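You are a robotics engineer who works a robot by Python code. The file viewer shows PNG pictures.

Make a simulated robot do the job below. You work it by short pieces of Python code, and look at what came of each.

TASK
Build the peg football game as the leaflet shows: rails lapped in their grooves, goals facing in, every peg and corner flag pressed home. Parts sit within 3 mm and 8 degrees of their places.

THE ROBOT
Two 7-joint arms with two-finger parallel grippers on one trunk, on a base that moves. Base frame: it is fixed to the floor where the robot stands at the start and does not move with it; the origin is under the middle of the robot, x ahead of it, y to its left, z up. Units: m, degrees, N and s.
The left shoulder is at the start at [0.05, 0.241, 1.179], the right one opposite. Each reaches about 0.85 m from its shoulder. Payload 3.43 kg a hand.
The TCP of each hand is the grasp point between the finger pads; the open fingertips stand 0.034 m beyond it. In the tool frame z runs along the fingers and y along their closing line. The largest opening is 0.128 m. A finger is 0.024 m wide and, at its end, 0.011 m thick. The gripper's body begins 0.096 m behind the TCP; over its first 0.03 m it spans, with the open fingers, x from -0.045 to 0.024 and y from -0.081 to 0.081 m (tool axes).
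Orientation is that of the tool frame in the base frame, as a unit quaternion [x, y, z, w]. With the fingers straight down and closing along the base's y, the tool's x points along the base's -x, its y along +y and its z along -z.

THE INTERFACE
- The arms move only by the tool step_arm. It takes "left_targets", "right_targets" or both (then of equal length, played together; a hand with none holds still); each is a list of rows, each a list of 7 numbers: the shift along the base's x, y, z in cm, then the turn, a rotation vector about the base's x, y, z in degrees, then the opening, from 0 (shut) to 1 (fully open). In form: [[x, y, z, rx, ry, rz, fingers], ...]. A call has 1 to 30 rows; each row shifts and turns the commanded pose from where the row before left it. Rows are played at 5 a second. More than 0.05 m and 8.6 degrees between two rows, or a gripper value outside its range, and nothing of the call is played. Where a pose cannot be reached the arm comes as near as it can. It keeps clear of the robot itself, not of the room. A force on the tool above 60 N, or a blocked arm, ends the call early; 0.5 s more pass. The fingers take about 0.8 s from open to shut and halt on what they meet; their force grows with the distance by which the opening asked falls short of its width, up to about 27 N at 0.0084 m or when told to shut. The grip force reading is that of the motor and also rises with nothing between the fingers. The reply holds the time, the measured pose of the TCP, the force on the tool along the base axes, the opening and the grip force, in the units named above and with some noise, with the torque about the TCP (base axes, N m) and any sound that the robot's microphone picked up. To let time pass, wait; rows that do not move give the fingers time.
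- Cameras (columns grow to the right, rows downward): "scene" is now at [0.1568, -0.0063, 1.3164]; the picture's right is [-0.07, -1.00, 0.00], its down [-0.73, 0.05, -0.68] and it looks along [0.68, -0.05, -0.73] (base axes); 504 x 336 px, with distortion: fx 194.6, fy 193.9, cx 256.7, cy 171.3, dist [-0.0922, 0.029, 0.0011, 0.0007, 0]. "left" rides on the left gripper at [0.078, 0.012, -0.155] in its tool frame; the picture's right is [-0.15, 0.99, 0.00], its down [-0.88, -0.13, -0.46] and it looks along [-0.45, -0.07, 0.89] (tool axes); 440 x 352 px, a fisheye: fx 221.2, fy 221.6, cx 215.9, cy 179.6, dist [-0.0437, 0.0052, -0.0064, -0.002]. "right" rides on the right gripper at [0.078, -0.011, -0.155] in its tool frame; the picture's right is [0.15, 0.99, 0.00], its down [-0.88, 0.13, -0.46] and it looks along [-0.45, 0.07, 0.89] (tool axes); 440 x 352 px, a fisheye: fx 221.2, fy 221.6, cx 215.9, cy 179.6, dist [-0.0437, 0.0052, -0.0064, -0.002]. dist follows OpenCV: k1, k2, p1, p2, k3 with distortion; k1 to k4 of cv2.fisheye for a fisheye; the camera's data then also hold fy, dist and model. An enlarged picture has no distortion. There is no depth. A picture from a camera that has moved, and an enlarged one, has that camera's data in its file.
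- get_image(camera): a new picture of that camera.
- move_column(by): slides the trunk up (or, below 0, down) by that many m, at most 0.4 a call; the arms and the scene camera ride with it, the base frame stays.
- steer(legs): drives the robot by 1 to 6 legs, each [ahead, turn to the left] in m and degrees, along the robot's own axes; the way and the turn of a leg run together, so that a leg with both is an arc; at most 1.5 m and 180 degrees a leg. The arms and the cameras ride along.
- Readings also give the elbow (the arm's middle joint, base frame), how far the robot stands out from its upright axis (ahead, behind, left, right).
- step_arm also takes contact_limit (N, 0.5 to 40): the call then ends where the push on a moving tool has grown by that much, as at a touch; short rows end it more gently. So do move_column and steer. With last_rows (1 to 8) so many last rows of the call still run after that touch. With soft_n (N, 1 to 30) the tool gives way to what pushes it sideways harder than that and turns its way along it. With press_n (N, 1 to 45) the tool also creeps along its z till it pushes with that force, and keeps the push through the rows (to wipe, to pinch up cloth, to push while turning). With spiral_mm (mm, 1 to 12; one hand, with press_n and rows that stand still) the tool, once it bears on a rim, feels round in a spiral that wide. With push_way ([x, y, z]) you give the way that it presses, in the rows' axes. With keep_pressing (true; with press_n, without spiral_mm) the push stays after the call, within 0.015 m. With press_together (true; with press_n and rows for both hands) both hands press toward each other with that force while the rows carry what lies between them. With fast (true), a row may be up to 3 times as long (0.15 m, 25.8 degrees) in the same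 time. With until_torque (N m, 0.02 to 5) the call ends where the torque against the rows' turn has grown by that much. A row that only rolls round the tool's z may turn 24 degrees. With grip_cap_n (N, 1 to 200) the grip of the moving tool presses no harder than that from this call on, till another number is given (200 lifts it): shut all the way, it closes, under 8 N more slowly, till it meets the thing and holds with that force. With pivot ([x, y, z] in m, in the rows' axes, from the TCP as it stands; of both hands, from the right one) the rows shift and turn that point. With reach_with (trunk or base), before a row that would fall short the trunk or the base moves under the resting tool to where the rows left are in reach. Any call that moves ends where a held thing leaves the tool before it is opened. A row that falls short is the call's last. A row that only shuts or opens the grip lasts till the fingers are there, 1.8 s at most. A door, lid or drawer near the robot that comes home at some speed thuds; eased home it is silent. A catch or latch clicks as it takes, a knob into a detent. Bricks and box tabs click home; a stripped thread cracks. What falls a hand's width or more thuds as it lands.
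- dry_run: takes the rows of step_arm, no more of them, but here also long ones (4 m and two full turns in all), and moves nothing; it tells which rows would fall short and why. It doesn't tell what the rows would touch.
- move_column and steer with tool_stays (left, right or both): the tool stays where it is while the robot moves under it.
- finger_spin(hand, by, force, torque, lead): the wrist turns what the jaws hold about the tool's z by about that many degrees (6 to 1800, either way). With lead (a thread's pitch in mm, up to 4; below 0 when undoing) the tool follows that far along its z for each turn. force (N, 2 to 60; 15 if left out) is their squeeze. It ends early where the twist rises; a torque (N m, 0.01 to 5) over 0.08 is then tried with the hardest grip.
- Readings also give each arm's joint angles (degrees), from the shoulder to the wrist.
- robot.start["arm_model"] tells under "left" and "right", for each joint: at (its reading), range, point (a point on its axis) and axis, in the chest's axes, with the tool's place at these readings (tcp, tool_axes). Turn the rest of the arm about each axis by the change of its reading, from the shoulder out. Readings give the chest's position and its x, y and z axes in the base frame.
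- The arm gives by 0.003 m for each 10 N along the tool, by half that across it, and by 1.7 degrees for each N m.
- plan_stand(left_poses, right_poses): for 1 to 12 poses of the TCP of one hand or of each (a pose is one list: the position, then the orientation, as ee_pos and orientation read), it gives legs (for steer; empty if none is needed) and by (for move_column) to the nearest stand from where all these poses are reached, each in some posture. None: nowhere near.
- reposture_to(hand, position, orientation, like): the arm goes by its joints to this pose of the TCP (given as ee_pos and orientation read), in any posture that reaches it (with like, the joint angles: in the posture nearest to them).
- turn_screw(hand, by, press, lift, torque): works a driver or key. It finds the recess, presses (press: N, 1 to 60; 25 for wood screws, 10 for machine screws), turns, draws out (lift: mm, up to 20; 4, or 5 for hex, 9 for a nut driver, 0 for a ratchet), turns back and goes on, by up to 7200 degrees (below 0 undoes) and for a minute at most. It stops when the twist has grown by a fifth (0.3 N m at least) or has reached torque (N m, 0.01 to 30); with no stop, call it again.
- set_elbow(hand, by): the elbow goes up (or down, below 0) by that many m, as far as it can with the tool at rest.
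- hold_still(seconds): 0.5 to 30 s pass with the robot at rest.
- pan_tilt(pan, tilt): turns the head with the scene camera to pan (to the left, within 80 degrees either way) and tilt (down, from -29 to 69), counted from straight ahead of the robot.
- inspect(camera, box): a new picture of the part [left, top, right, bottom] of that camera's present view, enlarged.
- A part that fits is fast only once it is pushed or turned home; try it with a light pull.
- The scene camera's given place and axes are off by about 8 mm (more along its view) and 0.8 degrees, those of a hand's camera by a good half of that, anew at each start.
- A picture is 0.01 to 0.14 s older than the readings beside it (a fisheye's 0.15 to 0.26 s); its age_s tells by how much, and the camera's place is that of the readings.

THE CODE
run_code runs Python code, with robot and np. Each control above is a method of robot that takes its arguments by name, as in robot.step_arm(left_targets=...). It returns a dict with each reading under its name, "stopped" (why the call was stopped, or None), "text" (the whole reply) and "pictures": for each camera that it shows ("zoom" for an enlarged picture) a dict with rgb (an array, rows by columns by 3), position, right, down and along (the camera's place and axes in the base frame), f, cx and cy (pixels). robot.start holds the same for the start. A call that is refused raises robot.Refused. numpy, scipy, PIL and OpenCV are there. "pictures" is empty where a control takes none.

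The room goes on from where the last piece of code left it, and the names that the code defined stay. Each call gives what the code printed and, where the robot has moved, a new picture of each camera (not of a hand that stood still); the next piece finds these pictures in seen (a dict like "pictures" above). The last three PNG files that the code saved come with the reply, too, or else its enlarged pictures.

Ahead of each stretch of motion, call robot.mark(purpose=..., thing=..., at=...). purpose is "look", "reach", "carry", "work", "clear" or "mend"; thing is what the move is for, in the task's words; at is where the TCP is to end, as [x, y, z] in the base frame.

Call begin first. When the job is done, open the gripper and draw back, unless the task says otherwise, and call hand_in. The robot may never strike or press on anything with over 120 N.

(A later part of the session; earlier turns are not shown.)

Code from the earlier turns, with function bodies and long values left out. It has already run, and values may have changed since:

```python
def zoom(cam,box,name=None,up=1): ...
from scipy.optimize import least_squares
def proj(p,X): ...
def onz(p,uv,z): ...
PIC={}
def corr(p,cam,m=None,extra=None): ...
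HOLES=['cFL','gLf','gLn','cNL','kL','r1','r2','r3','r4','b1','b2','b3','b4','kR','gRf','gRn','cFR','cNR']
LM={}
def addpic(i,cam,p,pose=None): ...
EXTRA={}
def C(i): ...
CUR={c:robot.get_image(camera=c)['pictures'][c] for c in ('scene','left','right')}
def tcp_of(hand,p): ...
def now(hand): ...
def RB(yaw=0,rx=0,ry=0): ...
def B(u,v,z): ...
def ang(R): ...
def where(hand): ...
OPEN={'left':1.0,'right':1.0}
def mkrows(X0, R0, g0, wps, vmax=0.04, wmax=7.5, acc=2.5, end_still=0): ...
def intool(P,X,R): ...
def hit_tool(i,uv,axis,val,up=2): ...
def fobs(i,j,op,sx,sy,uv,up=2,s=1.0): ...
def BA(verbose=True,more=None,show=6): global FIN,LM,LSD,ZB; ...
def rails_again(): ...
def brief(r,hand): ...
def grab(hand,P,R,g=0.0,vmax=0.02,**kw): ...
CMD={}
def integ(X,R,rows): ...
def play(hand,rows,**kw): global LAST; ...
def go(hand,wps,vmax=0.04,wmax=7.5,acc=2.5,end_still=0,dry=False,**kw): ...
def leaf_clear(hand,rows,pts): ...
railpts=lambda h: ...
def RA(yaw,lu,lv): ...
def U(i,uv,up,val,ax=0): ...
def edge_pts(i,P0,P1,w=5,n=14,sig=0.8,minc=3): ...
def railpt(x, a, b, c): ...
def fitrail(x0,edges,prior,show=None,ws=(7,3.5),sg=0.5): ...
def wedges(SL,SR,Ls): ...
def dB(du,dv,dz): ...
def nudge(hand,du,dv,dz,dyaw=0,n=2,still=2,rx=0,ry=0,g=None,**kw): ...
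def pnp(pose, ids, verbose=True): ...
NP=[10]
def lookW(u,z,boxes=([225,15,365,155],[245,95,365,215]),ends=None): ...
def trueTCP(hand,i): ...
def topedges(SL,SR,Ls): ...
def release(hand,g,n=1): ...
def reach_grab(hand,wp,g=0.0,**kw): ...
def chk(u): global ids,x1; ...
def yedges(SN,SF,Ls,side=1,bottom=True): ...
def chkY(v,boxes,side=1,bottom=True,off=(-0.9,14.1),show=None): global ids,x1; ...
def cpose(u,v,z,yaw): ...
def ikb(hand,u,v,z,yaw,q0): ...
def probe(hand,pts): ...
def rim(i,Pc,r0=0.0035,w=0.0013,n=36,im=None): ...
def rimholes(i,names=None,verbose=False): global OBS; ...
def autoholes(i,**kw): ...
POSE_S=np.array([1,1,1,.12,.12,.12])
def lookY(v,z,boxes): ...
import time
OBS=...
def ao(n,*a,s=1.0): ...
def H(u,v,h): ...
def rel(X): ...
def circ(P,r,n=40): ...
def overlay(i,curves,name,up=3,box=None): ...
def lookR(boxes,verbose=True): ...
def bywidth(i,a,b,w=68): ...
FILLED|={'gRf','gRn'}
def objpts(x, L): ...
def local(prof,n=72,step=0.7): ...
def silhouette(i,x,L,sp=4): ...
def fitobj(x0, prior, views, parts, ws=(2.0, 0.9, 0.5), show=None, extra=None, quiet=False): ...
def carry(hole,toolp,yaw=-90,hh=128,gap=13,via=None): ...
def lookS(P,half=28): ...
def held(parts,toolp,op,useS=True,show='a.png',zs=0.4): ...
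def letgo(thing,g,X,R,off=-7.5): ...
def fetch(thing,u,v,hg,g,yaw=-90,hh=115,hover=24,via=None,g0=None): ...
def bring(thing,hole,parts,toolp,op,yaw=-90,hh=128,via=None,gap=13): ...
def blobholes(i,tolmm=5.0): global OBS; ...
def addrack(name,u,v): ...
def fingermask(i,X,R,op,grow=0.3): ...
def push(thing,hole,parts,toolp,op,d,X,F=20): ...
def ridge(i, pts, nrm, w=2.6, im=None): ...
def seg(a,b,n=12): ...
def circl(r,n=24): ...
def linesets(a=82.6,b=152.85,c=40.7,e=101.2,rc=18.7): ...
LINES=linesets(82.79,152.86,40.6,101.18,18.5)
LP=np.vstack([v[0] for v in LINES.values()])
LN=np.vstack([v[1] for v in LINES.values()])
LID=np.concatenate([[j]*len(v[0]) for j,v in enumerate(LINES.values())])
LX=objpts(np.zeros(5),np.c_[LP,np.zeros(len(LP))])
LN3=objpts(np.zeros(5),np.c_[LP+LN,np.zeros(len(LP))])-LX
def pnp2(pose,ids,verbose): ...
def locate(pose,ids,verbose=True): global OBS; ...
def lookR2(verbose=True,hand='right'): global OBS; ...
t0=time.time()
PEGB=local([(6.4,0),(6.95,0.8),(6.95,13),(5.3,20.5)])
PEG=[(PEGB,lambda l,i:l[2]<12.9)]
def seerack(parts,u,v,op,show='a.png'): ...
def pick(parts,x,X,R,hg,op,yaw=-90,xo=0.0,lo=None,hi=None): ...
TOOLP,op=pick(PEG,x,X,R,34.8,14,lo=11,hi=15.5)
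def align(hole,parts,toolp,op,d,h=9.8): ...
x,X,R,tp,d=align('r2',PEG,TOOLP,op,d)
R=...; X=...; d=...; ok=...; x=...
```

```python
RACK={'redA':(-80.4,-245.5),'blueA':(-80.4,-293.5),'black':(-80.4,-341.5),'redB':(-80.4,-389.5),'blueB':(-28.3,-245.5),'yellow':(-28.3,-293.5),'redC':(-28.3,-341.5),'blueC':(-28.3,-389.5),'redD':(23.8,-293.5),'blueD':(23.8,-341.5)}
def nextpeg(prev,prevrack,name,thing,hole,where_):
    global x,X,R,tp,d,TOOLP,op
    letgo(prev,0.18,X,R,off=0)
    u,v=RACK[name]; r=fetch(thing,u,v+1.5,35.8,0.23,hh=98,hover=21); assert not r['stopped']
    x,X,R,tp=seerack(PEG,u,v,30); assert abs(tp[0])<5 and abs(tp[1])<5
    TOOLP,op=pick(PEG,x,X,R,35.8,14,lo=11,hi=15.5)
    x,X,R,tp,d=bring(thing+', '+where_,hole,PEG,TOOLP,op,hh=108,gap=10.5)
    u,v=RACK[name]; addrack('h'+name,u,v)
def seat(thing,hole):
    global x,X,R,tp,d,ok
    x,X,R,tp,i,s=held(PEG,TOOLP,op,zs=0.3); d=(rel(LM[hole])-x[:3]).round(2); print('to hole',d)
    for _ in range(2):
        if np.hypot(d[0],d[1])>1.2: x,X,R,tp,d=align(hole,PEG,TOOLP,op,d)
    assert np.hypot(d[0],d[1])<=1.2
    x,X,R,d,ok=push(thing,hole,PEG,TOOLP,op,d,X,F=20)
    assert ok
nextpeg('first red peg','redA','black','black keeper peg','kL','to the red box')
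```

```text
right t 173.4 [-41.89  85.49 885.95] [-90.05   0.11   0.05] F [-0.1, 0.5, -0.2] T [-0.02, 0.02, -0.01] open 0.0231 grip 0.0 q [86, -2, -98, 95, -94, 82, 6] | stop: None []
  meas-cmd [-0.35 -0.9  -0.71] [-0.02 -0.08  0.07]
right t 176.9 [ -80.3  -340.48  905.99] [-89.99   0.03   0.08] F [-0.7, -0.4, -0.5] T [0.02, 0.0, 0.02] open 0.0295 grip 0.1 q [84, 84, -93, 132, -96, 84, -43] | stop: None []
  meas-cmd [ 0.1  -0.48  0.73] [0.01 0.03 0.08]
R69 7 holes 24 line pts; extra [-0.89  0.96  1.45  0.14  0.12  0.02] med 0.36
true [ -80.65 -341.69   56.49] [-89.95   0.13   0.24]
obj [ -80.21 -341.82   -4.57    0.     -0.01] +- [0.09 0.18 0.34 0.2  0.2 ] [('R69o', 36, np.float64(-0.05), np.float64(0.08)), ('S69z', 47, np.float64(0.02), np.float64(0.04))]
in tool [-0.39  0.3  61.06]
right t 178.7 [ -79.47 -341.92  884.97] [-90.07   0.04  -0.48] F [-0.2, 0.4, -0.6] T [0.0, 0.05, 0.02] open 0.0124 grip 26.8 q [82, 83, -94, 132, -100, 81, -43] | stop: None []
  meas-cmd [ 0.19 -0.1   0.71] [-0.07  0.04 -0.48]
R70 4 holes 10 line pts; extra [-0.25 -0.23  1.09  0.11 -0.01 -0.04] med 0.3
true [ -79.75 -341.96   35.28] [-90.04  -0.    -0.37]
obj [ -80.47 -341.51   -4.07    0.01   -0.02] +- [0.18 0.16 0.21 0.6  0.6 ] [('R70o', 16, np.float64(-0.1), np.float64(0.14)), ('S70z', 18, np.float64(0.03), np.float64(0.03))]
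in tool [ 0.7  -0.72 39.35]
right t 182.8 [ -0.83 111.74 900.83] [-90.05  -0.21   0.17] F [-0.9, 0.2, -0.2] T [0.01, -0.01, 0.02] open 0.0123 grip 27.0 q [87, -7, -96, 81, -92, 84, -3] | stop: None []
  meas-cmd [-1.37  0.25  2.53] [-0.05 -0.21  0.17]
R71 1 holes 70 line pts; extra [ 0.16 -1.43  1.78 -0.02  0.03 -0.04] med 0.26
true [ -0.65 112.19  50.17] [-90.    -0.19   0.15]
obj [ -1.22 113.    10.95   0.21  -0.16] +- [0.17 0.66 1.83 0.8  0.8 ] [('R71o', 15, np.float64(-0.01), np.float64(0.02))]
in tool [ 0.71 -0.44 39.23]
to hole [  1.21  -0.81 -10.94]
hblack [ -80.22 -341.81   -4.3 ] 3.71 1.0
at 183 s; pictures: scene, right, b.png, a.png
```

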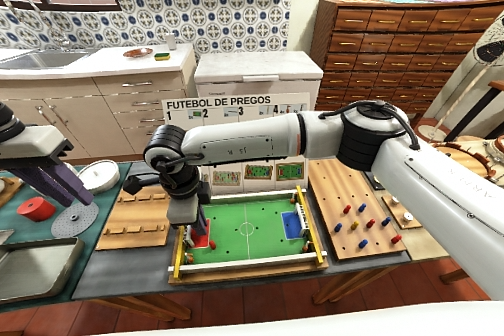

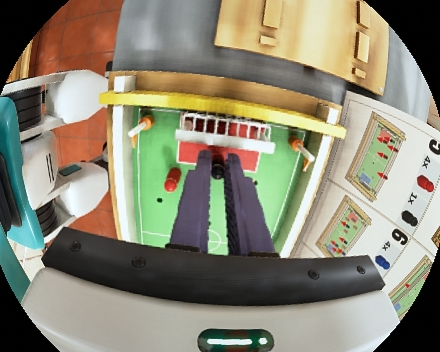

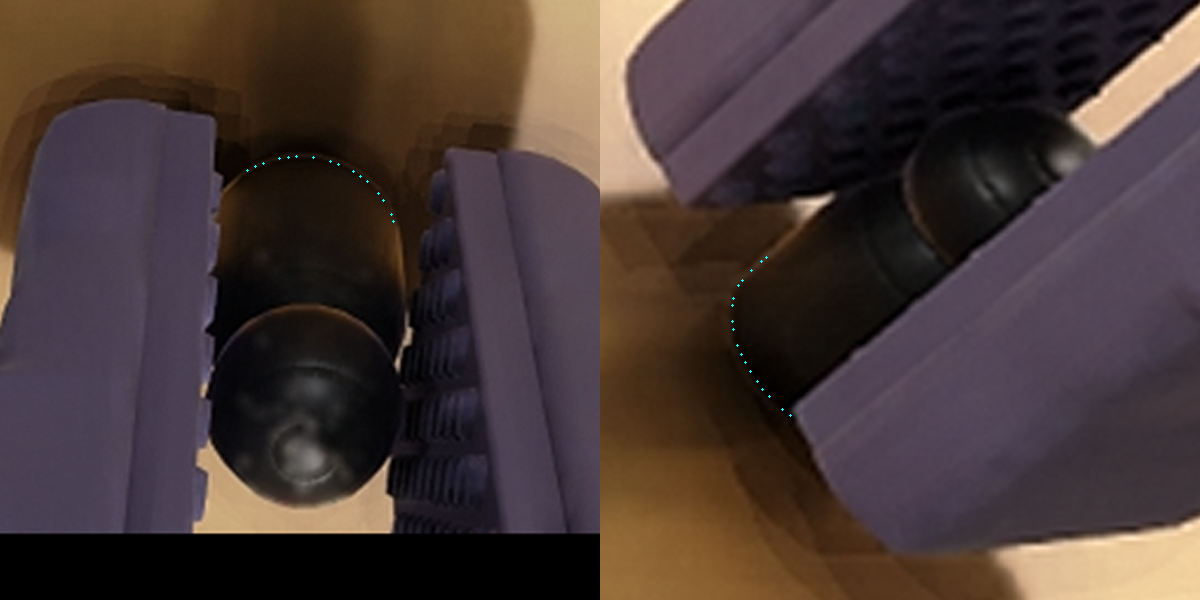

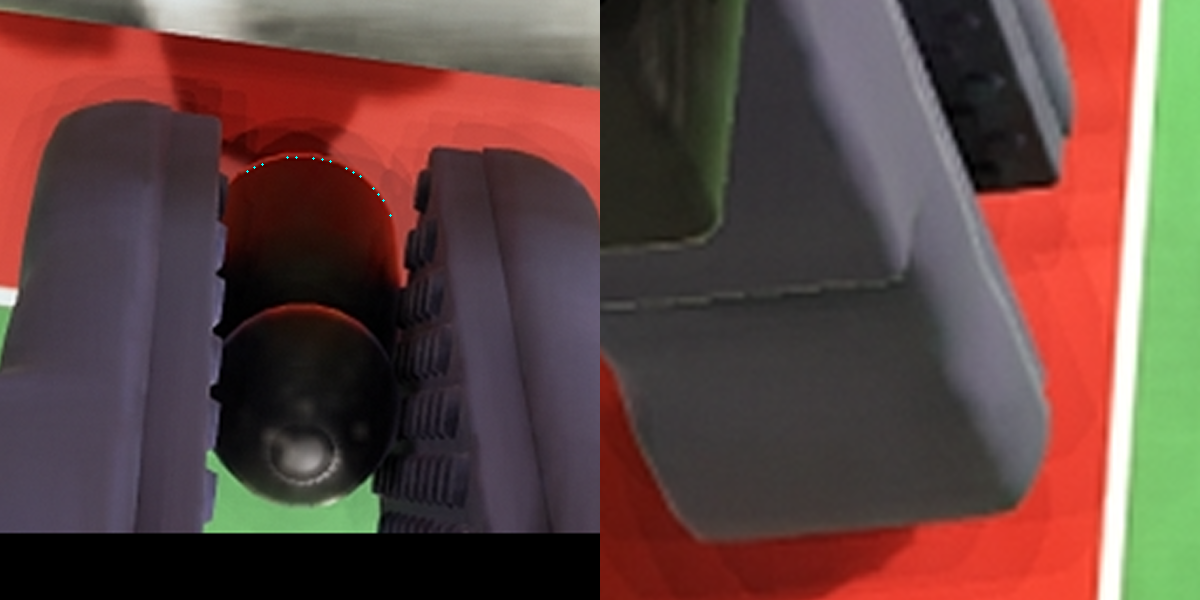

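```python
def seat(thing,hole):
    global x,X,R,tp,d,ok
    for _ in range(2):
        if np.hypot(d[0],d[1])>1.1: x,X,R,tp,d=align(hole,PEG,TOOLP,op,d)
    assert np.hypot(d[0],d[1])<=1.2
    x,X,R,d,ok=push(thing,hole,PEG,TOOLP,op,d,X,F=20)
    assert ok
seat('the black keeper peg','kL')
```

```text
right t 183.7 [  3.83 110.8  899.95] [-90.02  -0.22   0.08] F [0.3, 0.9, 0.0] T [0.01, 0.01, 0.02] open 0.0123 grip 26.9 q [87, -7, -96, 81, -92, 84, -4] | stop: None []
  meas-cmd [2.08 0.12 2.78] [-0.02 -0.22  0.08]
R72 1 holes 65 line pts; extra [-1.5  -1.41  0.47  0.07  0.01 -0.04] med 0.28
true [  2.18 111.8   50.34] [-89.98  -0.24   0.15]
obj [  1.59 112.57  11.01   0.26  -0.16] +- [0.13 0.23 0.6  0.8  0.8 ] [('R72o', 14, np.float64(0.0), np.float64(0.02))]
in tool [ 0.67 -0.43 39.34]
to hole [ -1.6   -0.38 -11.  ]
right t 184.6 [ -0.64 110.81 898.83] [-90.03  -0.23   0.09] F [0.4, 0.6, -0.3] T [-0.04, -0.02, 0.0] open 0.0123 grip 27.2 q [87, -7, -96, 81, -92, 84, -3] | stop: None []
  meas-cmd [-0.79  0.51  2.86] [-0.03 -0.23  0.09]
R73 1 holes 68 line pts; extra [-0.04 -1.43  0.29  0.04  0.06 -0.01] med 0.29
true [ -0.69 112.09  49.41] [-89.99  -0.19   0.14]
obj [ -1.5  113.1   10.06   0.13  -0.15] +- [0.13 0.24 0.6  0.82 0.8 ] [('R73o', 17, np.float64(-0.02), np.float64(0.08))]
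in tool [ 0.92 -0.69 39.35]
to hole [  1.49  -0.91 -10.05]
Traceback (most recent call last):
  File "code106", line 9, in <module>
    seat('the black keeper peg','kL')
    ~~~~^^^^^^^^^^^^^^^^^^^^^^^^^^^^^
  File "code106", line 6, in seat
    assert np.hypot(d[0],d[1])<=1.2
           ^^^^^^^^^^^^^^^^^^^^^^^^
AssertionError
at 185 s; pictures: scene, a.png
```

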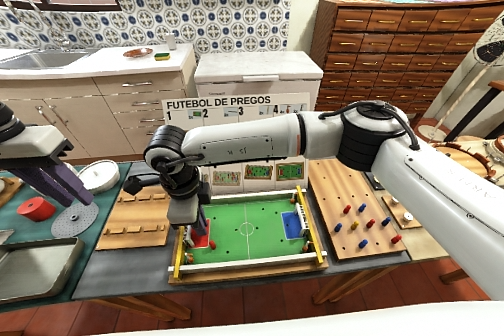

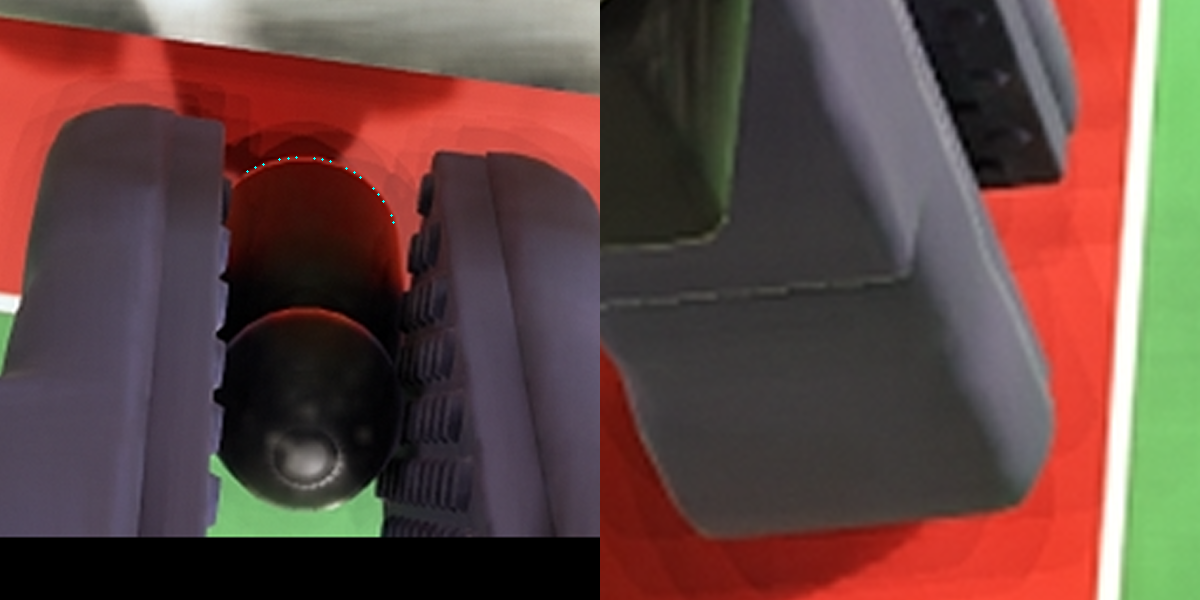

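```python
r=nudge('right',0.4,-0.6,-1.8,n=1,still=2)
x,X,R,tp,i,s=held(PEG,TOOLP,op,zs=0.3); d=(rel(LM['kL'])-x[:3]).round(2); print('to hole',d)
if np.hypot(d[0],d[1])<1.2: x,X,R,d,ok=push('the black keeper peg','kL',PEG,TOOLP,op,d*[.5,.5,1],X,F=20)
```

```text
right t 185.3 [  1.99 110.95 897.66] [-89.96  -0.13   0.3 ] F [0.5, 0.4, 1.8] T [0.06, -0.01, -0.04] open 0.0123 grip 26.8 q [87, -7, -96, 81, -92, 84, -3] | stop: None []
  meas-cmd [1.44 1.25 3.5 ] [ 0.04 -0.13  0.3 ]
R74 1 holes 71 line pts; extra [-1.22 -1.23  0.97 -0.01 -0.05  0.02] med 0.31
true [  0.54 111.37  47.81] [-90.    -0.16   0.28]
obj [ -0.24 112.53   8.45   0.14  -0.27] +- [0.13 0.24 0.6  0.8  0.8 ] [('R74o', 17, np.float64(0.01), np.float64(0.04))]
in tool [ 0.96 -0.67 39.37]
to hole [ 0.23 -0.34 -8.44]
right t 188.0 [  0.42 110.55 887.94] [-90.04  -0.4    0.28] F [-1.4, 2.9, 1.0] T [0.08, 0.02, 0.0] open 0.0123 grip 26.8 q [86, -7, -97, 81, -93, 83, -4] | stop: stopped in row 11 (right hand): the force on the tool changed by as much as was asked; the commanded pose now lies on the row's line, as far along as the tool got ['heard: snap', "stopped in row 11 (right hand): the force on the tool changed by as much as was asked; the commanded pose now lies on the row's line, as far along as the tool got"]
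  (command re-read)
R75 1 holes 62 line pts; extra [ 0.59 -1.43  0.58  0.01  0.03 -0.09] med 0.29
true [  0.93 111.68  38.31] [-89.95  -0.41   0.29]
obj [  0.1  112.21  -1.14   0.43  -0.27] +- [0.22 0.89 2.46 0.8  0.8 ] [('R75o', 17, np.float64(0.01), np.float64(0.03))]
in tool [ 0.34 -0.55 39.46]
to hole [-0.11 -0.02  1.15] SNAP
at 188 s; pictures: scene, right, a.png, c.png
```

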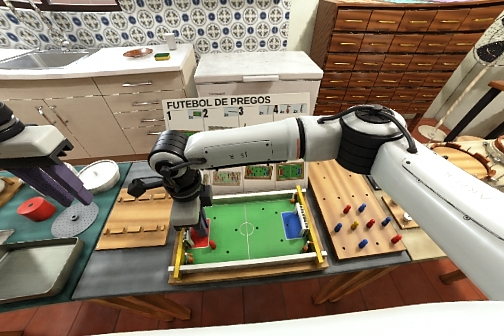

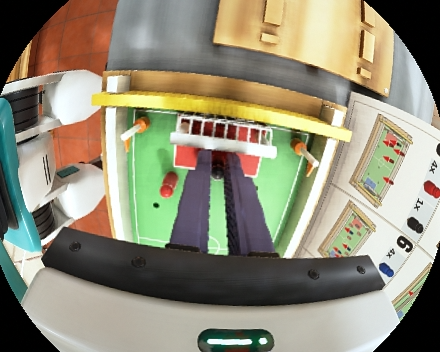

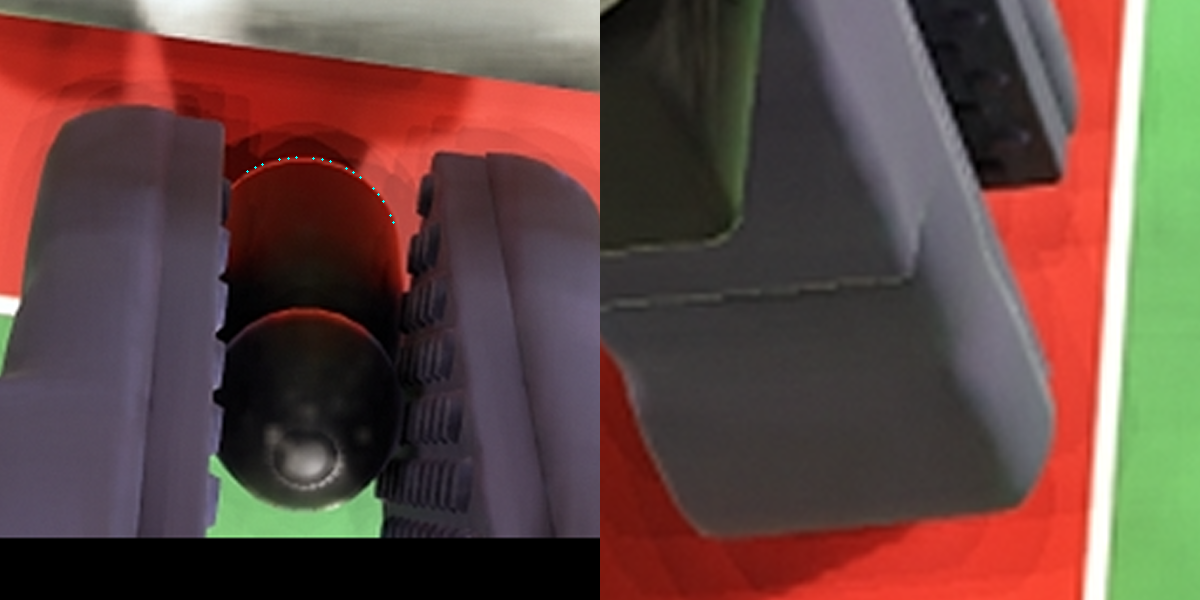

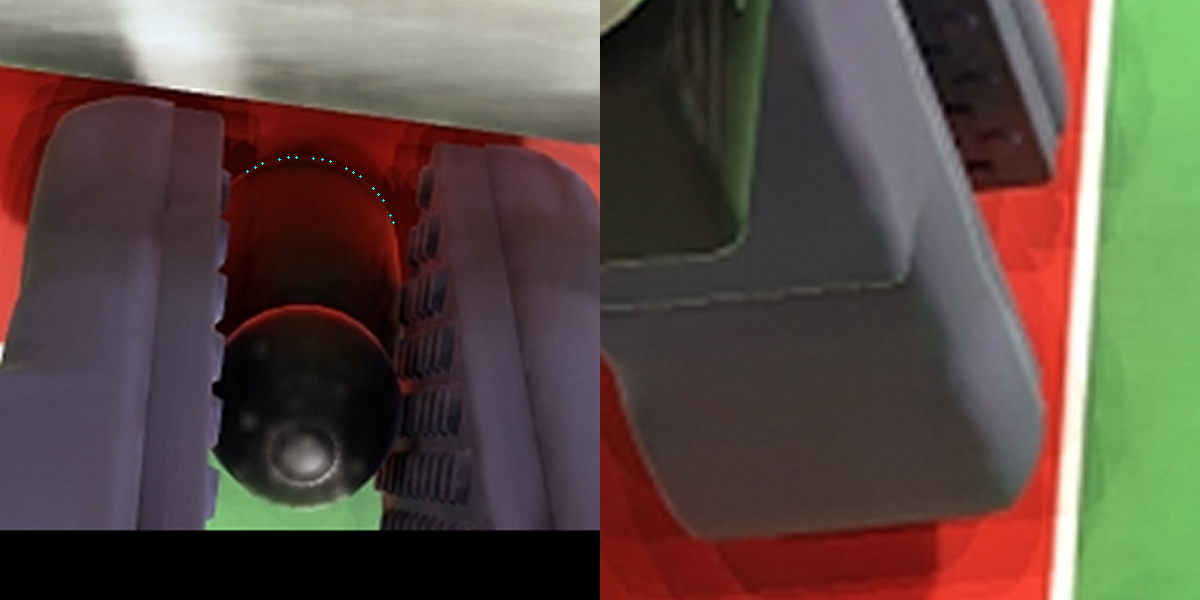

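```python
def trim(a): return 0.6*a if abs(a)<1.5 else a-0.6*np.sign(a)
def align(hole,parts,toolp,op,d,h=9.8):
    r=nudge('right',trim(d[0]),trim(d[1]),min(d[2]+h,0),n=1,still=2); assert not r['stopped']
    x,X,R,tp,i,s=held(parts,toolp,op,zs=0.3); d=(rel(LM[hole])-x[:3]).round(2); print('to hole',d); return x,X,R,tp,d
def seat(thing,hole):
    global x,X,R,tp,d,ok
    for _ in range(2):
        if np.hypot(d[0],d[1])>1.15: x,X,R,tp,d=align(hole,PEG,TOOLP,op,d)
    assert np.hypot(d[0],d[1])<=1.3
    x,X,R,d,ok=push(thing,hole,PEG,TOOLP,op,d*[.75,.75,1],X,F=20)
    assert ok
def nextpeg(prev,prevrack,name,thing,hole,where_):
    global x,X,R,tp,d,TOOLP,op
    letgo(prev,0.18,X,R,off=0)
    u,v=RACK[name]; r=fetch(thing,u,v+1.0,35.8,0.23,hh=100,hover=21); assert not r['stopped']
    x,X,R,tp=seerack(PEG,u,v,30); assert abs(tp[0])<5 and abs(tp[1])<5
    TOOLP,op=pick(PEG,x,X,R,35.8,14,lo=11,hi=15.5)
    x,X,R,tp,d=bring(thing+', '+where_,hole,PEG,TOOLP,op,hh=108,gap=11.5)
    u,v=RACK[name]; addrack('h'+name,u,v)
nextpeg('black keeper peg','black','redC','second red peg','r1','to its hole at the red end')
seat('the second red peg','r1')
```

```text
right t 188.8 [  1.63 109.7  887.98] [-89.97  -0.05   0.  ] F [-0.5, -0.1, 0.4] T [-0.01, -0.01, 0.03] open 0.0234 grip 0.2 q [86, -7, -97, 81, -93, 83, -3] | stop: None []
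  meas-cmd [ 1.21 -0.86  0.04] [ 0.07  0.35 -0.28]
right t 192.7 [ -27.91 -342.02  905.5 ] [-89.66  -0.03   0.14] F [1.1, -0.2, 0.2] T [0.04, 0.02, 0.0] open 0.0295 grip 0.0 q [85, 76, -92, 121, -94, 85, -47] | stop: None []
  meas-cmd [ 0.39 -1.52  0.24] [ 0.34 -0.03  0.14]
R76 9 holes 14 line pts; extra [0.49 0.68 1.23 0.16 0.   0.03] med 0.52
true [ -27.29 -342.66   56.03] [-89.68  -0.04   0.3 ]
obj [ -28.05 -341.85   -4.79    0.     -0.02] +- [0.09 0.15 0.28 0.2  0.21] [('R76o', 37, np.float64(-0.07), np.float64(0.09)), ('S76z', 43, np.float64(0.03), np.float64(0.04))]
in tool [ 0.49 -0.71 60.82]
right t 194.3 [ -28.07 -341.    885.75] [-90.16  -0.14  -0.42] F [-0.3, -0.5, -0.5] T [-0.01, 0.0, 0.0] open 0.0124 grip 27.4 q [82, 75, -93, 121, -97, 82, -45] | stop: None []
  meas-cmd [-0.57  0.85  1.49] [-0.16 -0.14 -0.42]
R77 9 holes 5 line pts; extra [-0.09  1.1   0.43  0.24 -0.03  0.05] med 0.35
true [ -28.19 -341.53   37.07] [-90.22  -0.18  -0.18]
obj [ -29.14 -341.15   -3.26   -0.04   -0.06] +- [0.15 0.22 0.42 0.6  0.62] [('R77o', 15, np.float64(-0.09), np.float64(0.11)), ('S77z', 18, np.float64(0.04), np.float64(0.04))]
in tool [ 0.51 -0.83 40.33]
right t 198.2 [ 43.14  88.56 899.1 ] [-90.18   0.17  -0.26] F [0.6, 0.5, -0.3] T [0.0, 0.01, 0.01] open 0.0124 grip 26.5 q [88, -4, -96, 76, -91, 84, -10] | stop: None []
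  meas-cmd [ 0.54  0.92 -1.19] [-0.18  0.17 -0.26]
R78 2 holes 82 line pts; extra [0.02 0.26 0.74 0.09 0.   0.02] med 0.2
true [43.23 88.23 49.98] [-90.19   0.17  -0.18]
obj [42.65 88.63  9.52 -0.2   0.2 ] +- [0.18 0.67 1.84 0.8  0.8 ] [('R78o', 18, np.float64(-0.01), np.float64(0.06))]
in tool [ 0.51 -0.7  40.45]
to hole [-0.6  -0.48 -9.52]
hredC [ -28.19 -341.74   -4.3 ] 3.71 1.0
right t 201.2 [ 41.66  87.56 889.41] [-90.1    0.63  -0.2 ] F [0.4, 0.2, 3.2] T [-0.06, -0.03, -0.03] open 0.0124 grip 26.9 q [87, -4, -96, 77, -92, 83, -10] | stop: stopped in row 11 (right hand): the force on the tool changed by as much as was asked; the commanded pose now lies on the row's line, as far along as the tool got ['heard: snap', "stopped in row 11 (right hand): the force on the tool changed by as much as was asked; the commanded pose now lies on the row's line, as far along as the tool got"]
  (command re-read)
R79 2 holes 81 line pts; extra [ 0.76 -0.34  0.23  0.1  -0.    0.04] med 0.18
true [42.33 88.14 40.46] [-90.14   0.63  -0.1 ]
obj [42.14 88.51  0.18 -0.65  0.1 ] +- [0.22 0.87 2.38 0.8  0.8 ] [('R79o', 18, np.float64(0.01), np.float64(0.02))]
in tool [ 0.44 -0.63 40.27]
to hole [-0.09 -0.36 -0.18] SNAP
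at 201 s; pictures: scene, right, b.png, a.png, c.png
```

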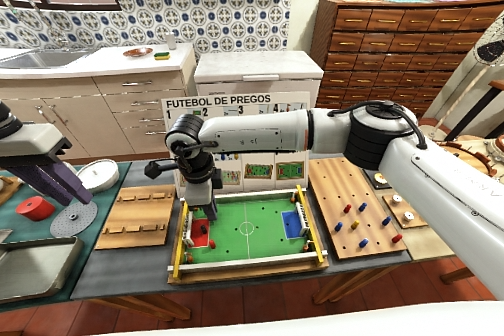

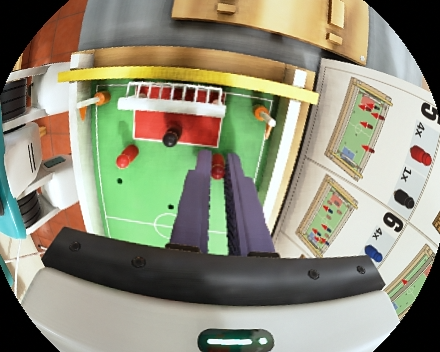

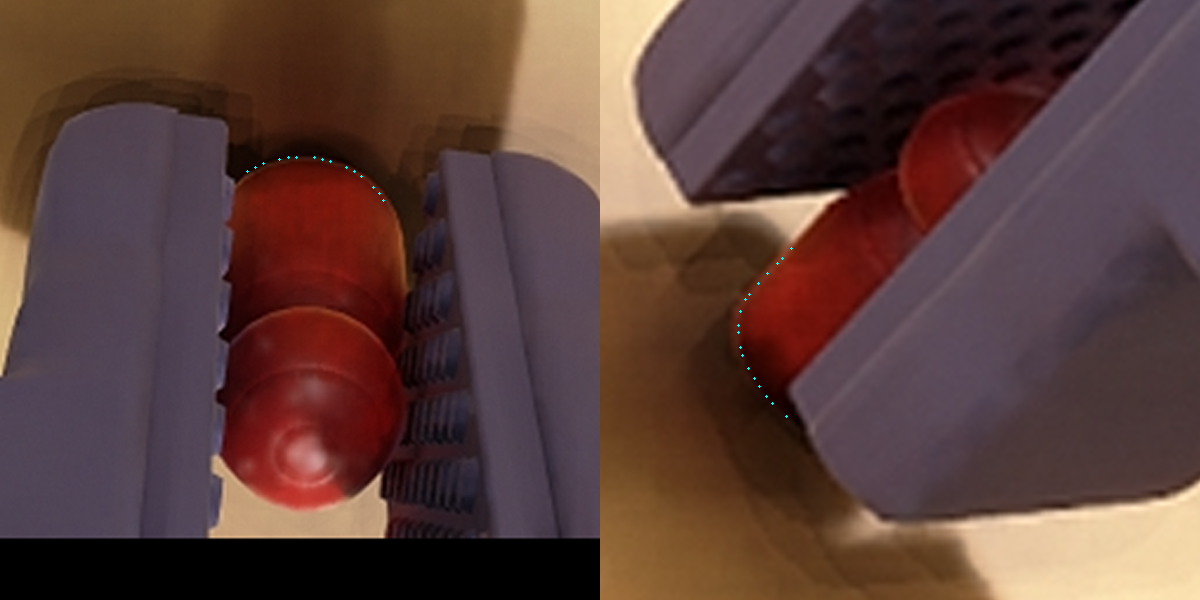

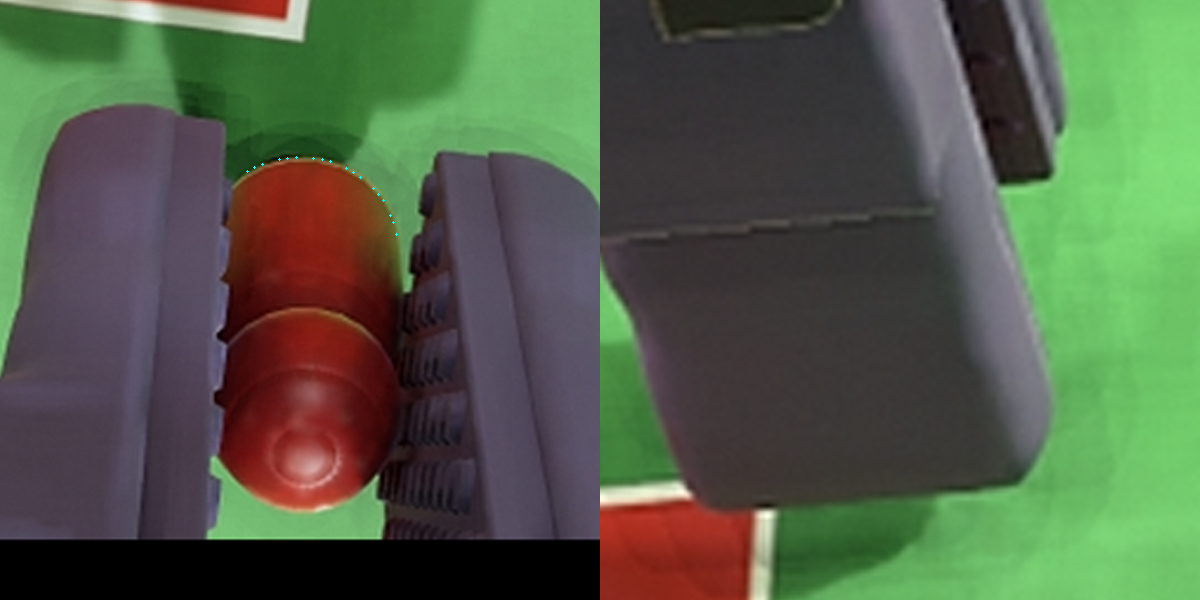

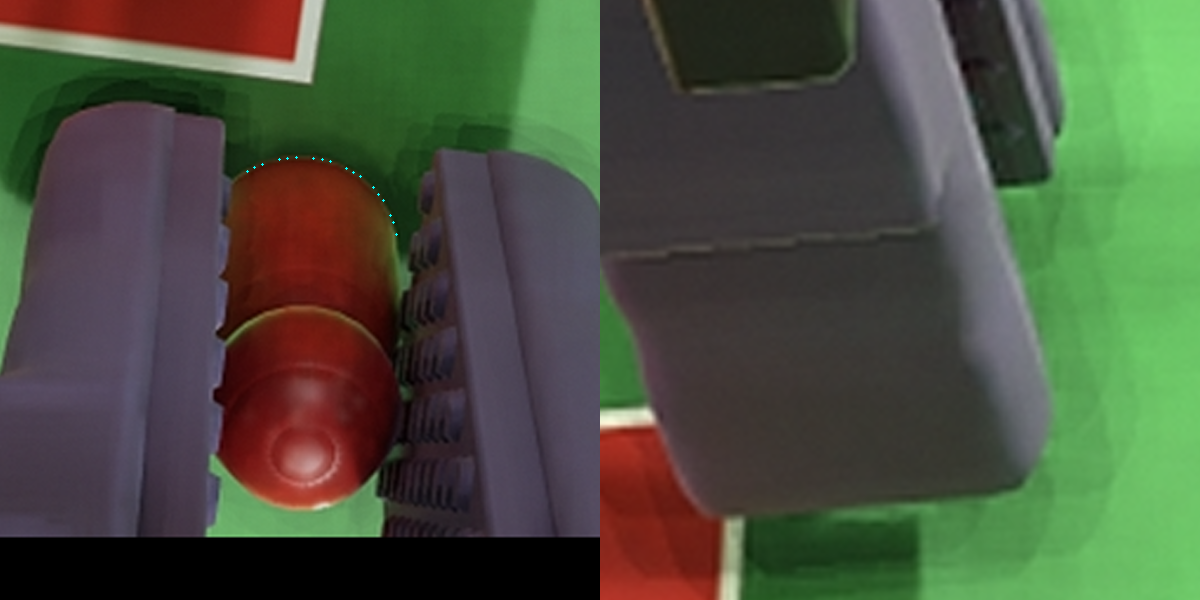

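```python
nextpeg('second red peg','redC','redB','third red peg','r3','to its hole by the centre circle')
seat('the third red peg','r3')
```

```text
right t 202.2 [ 41.56  86.15 888.28] [-90.14   0.15  -0.18] F [-0.8, -0.4, -0.2] T [0.0, -0.01, 0.03] open 0.0235 grip 0.1 q [87, -4, -96, 77, -92, 83, -10] | stop: None []
  meas-cmd [-0.09 -1.4  -1.13] [-0.04 -0.48  0.02]
right t 206.2 [ -80.62 -388.93  906.58] [-89.97   0.13  -0.04] F [0.1, -0.3, 0.4] T [-0.02, -0.03, -0.02] open 0.0289 grip 0.0 q [88, 91, -96, 128, -95, 83, -54] | stop: None []
  meas-cmd [-0.22 -0.43  1.32] [ 0.03  0.13 -0.04]
R80 8 holes 0 line pts; extra [-0.87 -0.27  2.66  0.07 -0.03  0.02] med 0.45
true [ -81.44 -389.84   55.52] [-90.     0.11   0.03]
obj [ -80.26 -389.8    -4.56    0.01    0.  ] +- [0.08 0.16 0.3  0.2  0.2 ] [('R80o', 37, np.float64(0.01), np.float64(0.03)), ('S80z', 49, np.float64(0.13), np.float64(0.13))]
in tool [-0.    1.07 60.09]
right t 207.8 [ -80.46 -388.6   883.79] [-90.1    0.02   0.01] F [0.6, -0.6, -0.1] T [0.03, 0.03, 0.02] open 0.0126 grip 27.5 q [86, 90, -98, 127, -98, 80, -54] | stop: None []
  meas-cmd [-0.75  1.2  -0.47] [-0.1   0.02  0.01]
R81 6 holes 0 line pts; extra [ 0.35  1.02  1.19 -0.    0.05 -0.04] med 0.43
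true [ -79.75 -389.96   34.74] [-90.04   0.05   0.01]
obj [ -80.38 -389.94   -4.54   -0.02   -0.  ] +- [0.14 0.18 0.3  0.6  0.6 ] [('R81o', 18, np.float64(-0.04), np.float64(0.07)), ('S81z', 20, np.float64(0.03), np.float64(0.05))]
in tool [ 0.01 -0.66 39.28]
right t 211.7 [  0.34  27.91 902.52] [-90.07   0.04  -0.08] F [-0.3, 0.5, -0.8] T [0.01, -0.02, 0.0] open 0.0126 grip 27.1 q [88, 8, -96, 97, -93, 84, -2] | stop: None []
  meas-cmd [-0.18 -0.15  3.28] [-0.07  0.04 -0.08]
R82 1 holes 105 line pts; extra [-0.3  -0.57  1.71  0.22  0.05  0.02] med 0.24
true [ 0.15 28.21 51.97] [-90.07   0.06   0.15]
obj [-0.67 28.59 12.55 -0.1  -0.12] +- [0.21 0.7  1.91 0.81 0.8 ] [('R82o', 17, np.float64(-0.01), np.float64(0.1))]
in tool [ 0.28 -0.86 39.42]
to hole [  0.64  -0.52 -12.55]
hredB [ -80.26 -389.83   -4.3 ] 3.71 1.0
right t 215.0 [  1.51  29.65 887.79] [-90.19   0.03  -0.64] F [-0.7, -2.6, 1.8] T [-0.05, 0.02, -0.01] open 0.0126 grip 26.6 q [87, 7, -97, 96, -94, 84, -2] | stop: stopped in row 13 (right hand): the force on the tool changed by as much as was asked; the commanded pose now lies on the row's line, as far along as the tool got ['heard: snap', "stopped in row 13 (right hand): the force on the tool changed by as much as was asked; the commanded pose now lies on the row's line, as far along as the tool got"]
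  (command re-read)
R83 1 holes 100 line pts; extra [-0.81  0.    1.5   0.14 -0.03 -0.11] med 0.24
true [ 0.66 29.21 37.79] [-90.11  -0.07  -0.51]
obj [ 0.03 28.5  -0.65  0.03  0.48] +- [0.23 1.12 2.94 0.8  0.8 ] [('R83o', 17, np.float64(-0.0), np.float64(0.03))]
in tool [-0.37 -0.58 38.45]
to hole [-0.06 -0.43  0.65] SNAP
at 215 s; pictures: scene, right, b.png, a.png, c.png
```

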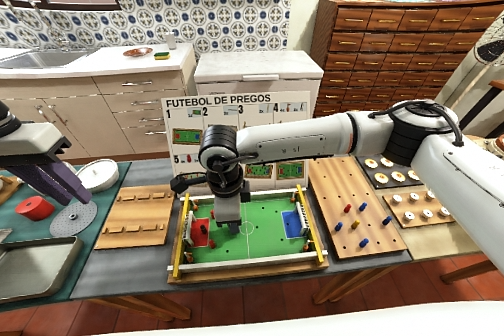

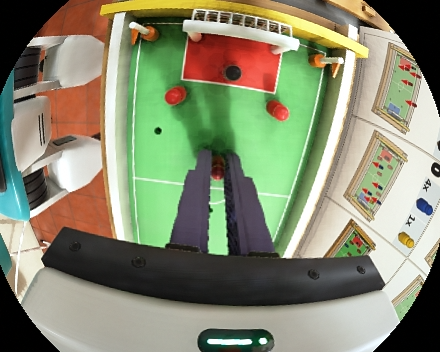

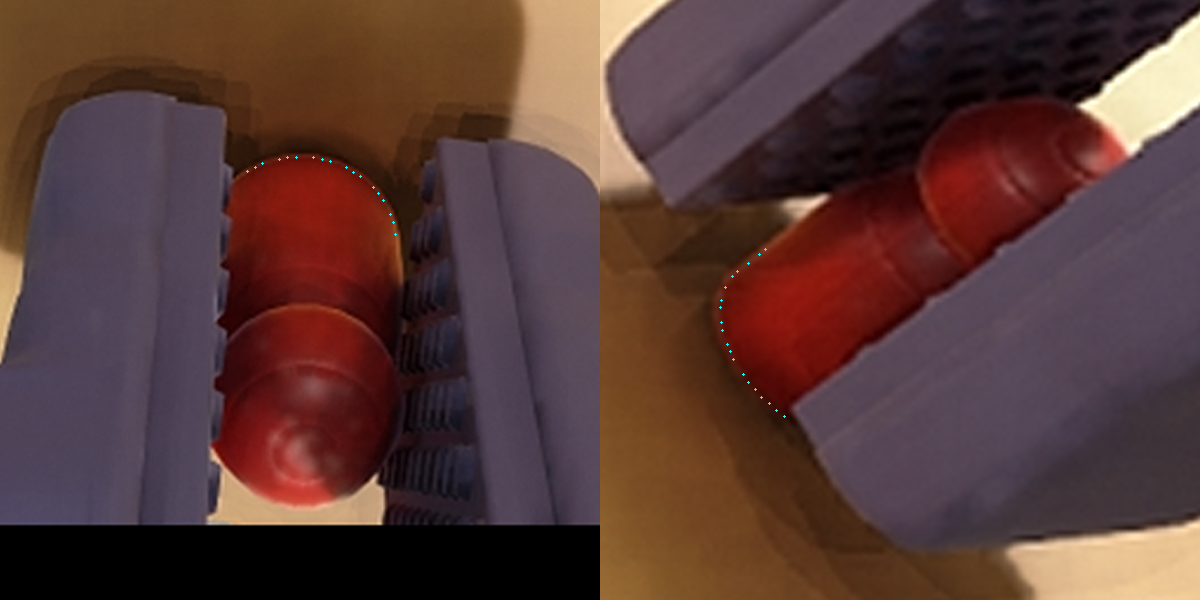

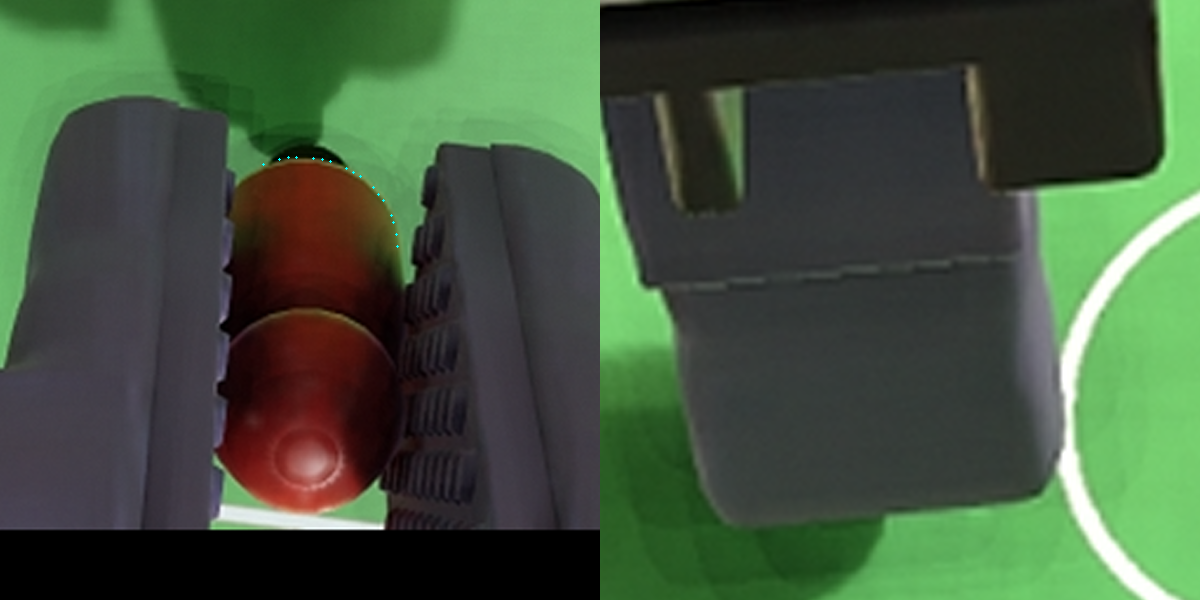

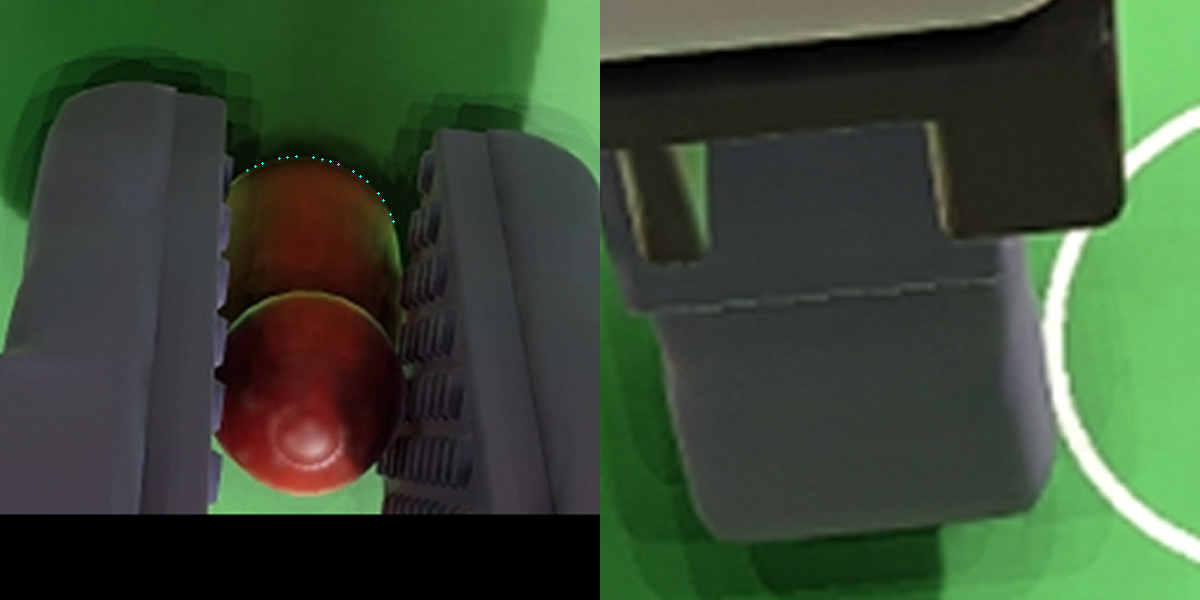

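```python
nextpeg('third red peg','redB','redD','fourth red peg','r4','to its hole in the blue half')
seat('the fourth red peg','r4')
```

```text
right t 215.7 [  0.98  30.02 887.23] [-90.13   0.06  -0.16] F [0.7, -0.2, 0.3] T [-0.02, 0.04, 0.0] open 0.0233 grip 0.0 q [87, 8, -97, 96, -94, 83, -2] | stop: None []
  meas-cmd [-0.53  0.37 -0.55] [0.06 0.03 0.48]
right t 218.8 [  23.66 -291.38  905.73] [-89.92   0.02  -0.09] F [0.6, 0.1, -0.2] T [0.03, 0.03, 0.0] open 0.0296 grip 0.0 q [86, 62, -93, 113, -94, 84, -41] | stop: None []
  meas-cmd [-0.14  1.12  0.47] [ 0.08  0.02 -0.09]
R84 11 holes 22 line pts; extra [-0.3   0.88  2.41  0.14 -0.08 -0.03] med 0.46
true [  23.34 -292.97   55.34] [-89.93  -0.08   0.03]
obj [  24.07 -293.73   -4.72    0.     -0.01] +- [0.09 0.14 0.26 0.2  0.2 ] [('R84o', 38, np.float64(-0.03), np.float64(0.06)), ('S84z', 29, np.float64(0.08), np.float64(0.08))]
in tool [-0.8   0.81 60.06]
right t 220.4 [  25.74 -291.78  888.08] [-89.97  -0.16  -0.01] F [-0.6, 0.2, 0.3] T [0.0, 0.04, 0.01] open 0.0122 grip 27.2 q [84, 62, -94, 112, -96, 82, -41] | stop: None []
  (command re-read)
R85 9 holes 9 line pts; extra [-0.21  0.55  2.65 -0.03 -0.01  0.02] med 0.37
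true [  25.76 -293.57   37.56] [-89.99  -0.16  -0.04]
obj [  25.01 -293.9    -5.25   -0.07   -0.1 ] +- [0.19 0.22 0.53 0.61 0.63] [('R85o', 18, np.float64(-0.08), np.float64(0.08)), ('S85z', 17, np.float64(0.07), np.float64(0.1))]
in tool [-0.3  -0.63 42.81]
right t 223.5 [ 58.51 -52.1  904.01] [-89.92   0.21   0.03] F [-0.6, 0.2, 0.1] T [-0.01, 0.01, -0.01] open 0.0122 grip 26.7 q [86, 20, -93, 95, -94, 86, -16] | stop: None []
  meas-cmd [-0.13 -0.33  1.24] [0.08 0.21 0.03]
R86 4 holes 163 line pts; extra [ 0.23 -0.63  0.94 -0.07 -0.03  0.  ] med 0.31
true [ 58.67 -52.14  54.53] [-89.93   0.2   -0.05]
obj [ 57.96 -52.07  11.6   -0.2    0.09] +- [0.2  0.7  1.92 0.8  0.81] [('R86o', 18, np.float64(-0.02), np.float64(0.08))]
in tool [ 0.11 -0.86 42.93]
to hole [  0.13  -0.   -11.61]
hredD [  24.24 -293.74   -4.3 ] 3.7 1.0
right t 226.5 [ 59.88 -52.15 890.39] [-89.88   0.27  -0.17] F [-0.4, -1.8, 2.8] T [-0.07, 0.01, -0.01] open 0.0122 grip 26.4 q [85, 20, -94, 95, -96, 84, -17] | stop: stopped in row 12 (right hand): the force on the tool changed by as much as was asked; the commanded pose now lies on the row's line, as far along as the tool got ['heard: snap', "stopped in row 12 (right hand): the force on the tool changed by as much as was asked; the commanded pose now lies on the row's line, as far along as the tool got"]
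  (command re-read)
R87 4 holes 151 line pts; extra [-0.84 -0.44  0.44  0.02 -0.09 -0.01] med 0.27
true [ 58.76 -52.08  41.31] [-89.91   0.18  -0.16]
obj [ 58.37 -52.26  -1.4   -0.2    0.16] +- [0.21 0.87 2.39 0.8  0.8 ] [('R87o', 18, np.float64(0.01), np.float64(0.02))]
in tool [-0.06 -0.52 42.72]
to hole [-0.28  0.19  1.39] SNAP
at 227 s; pictures: scene, right, b.png, a.png, c.png
```

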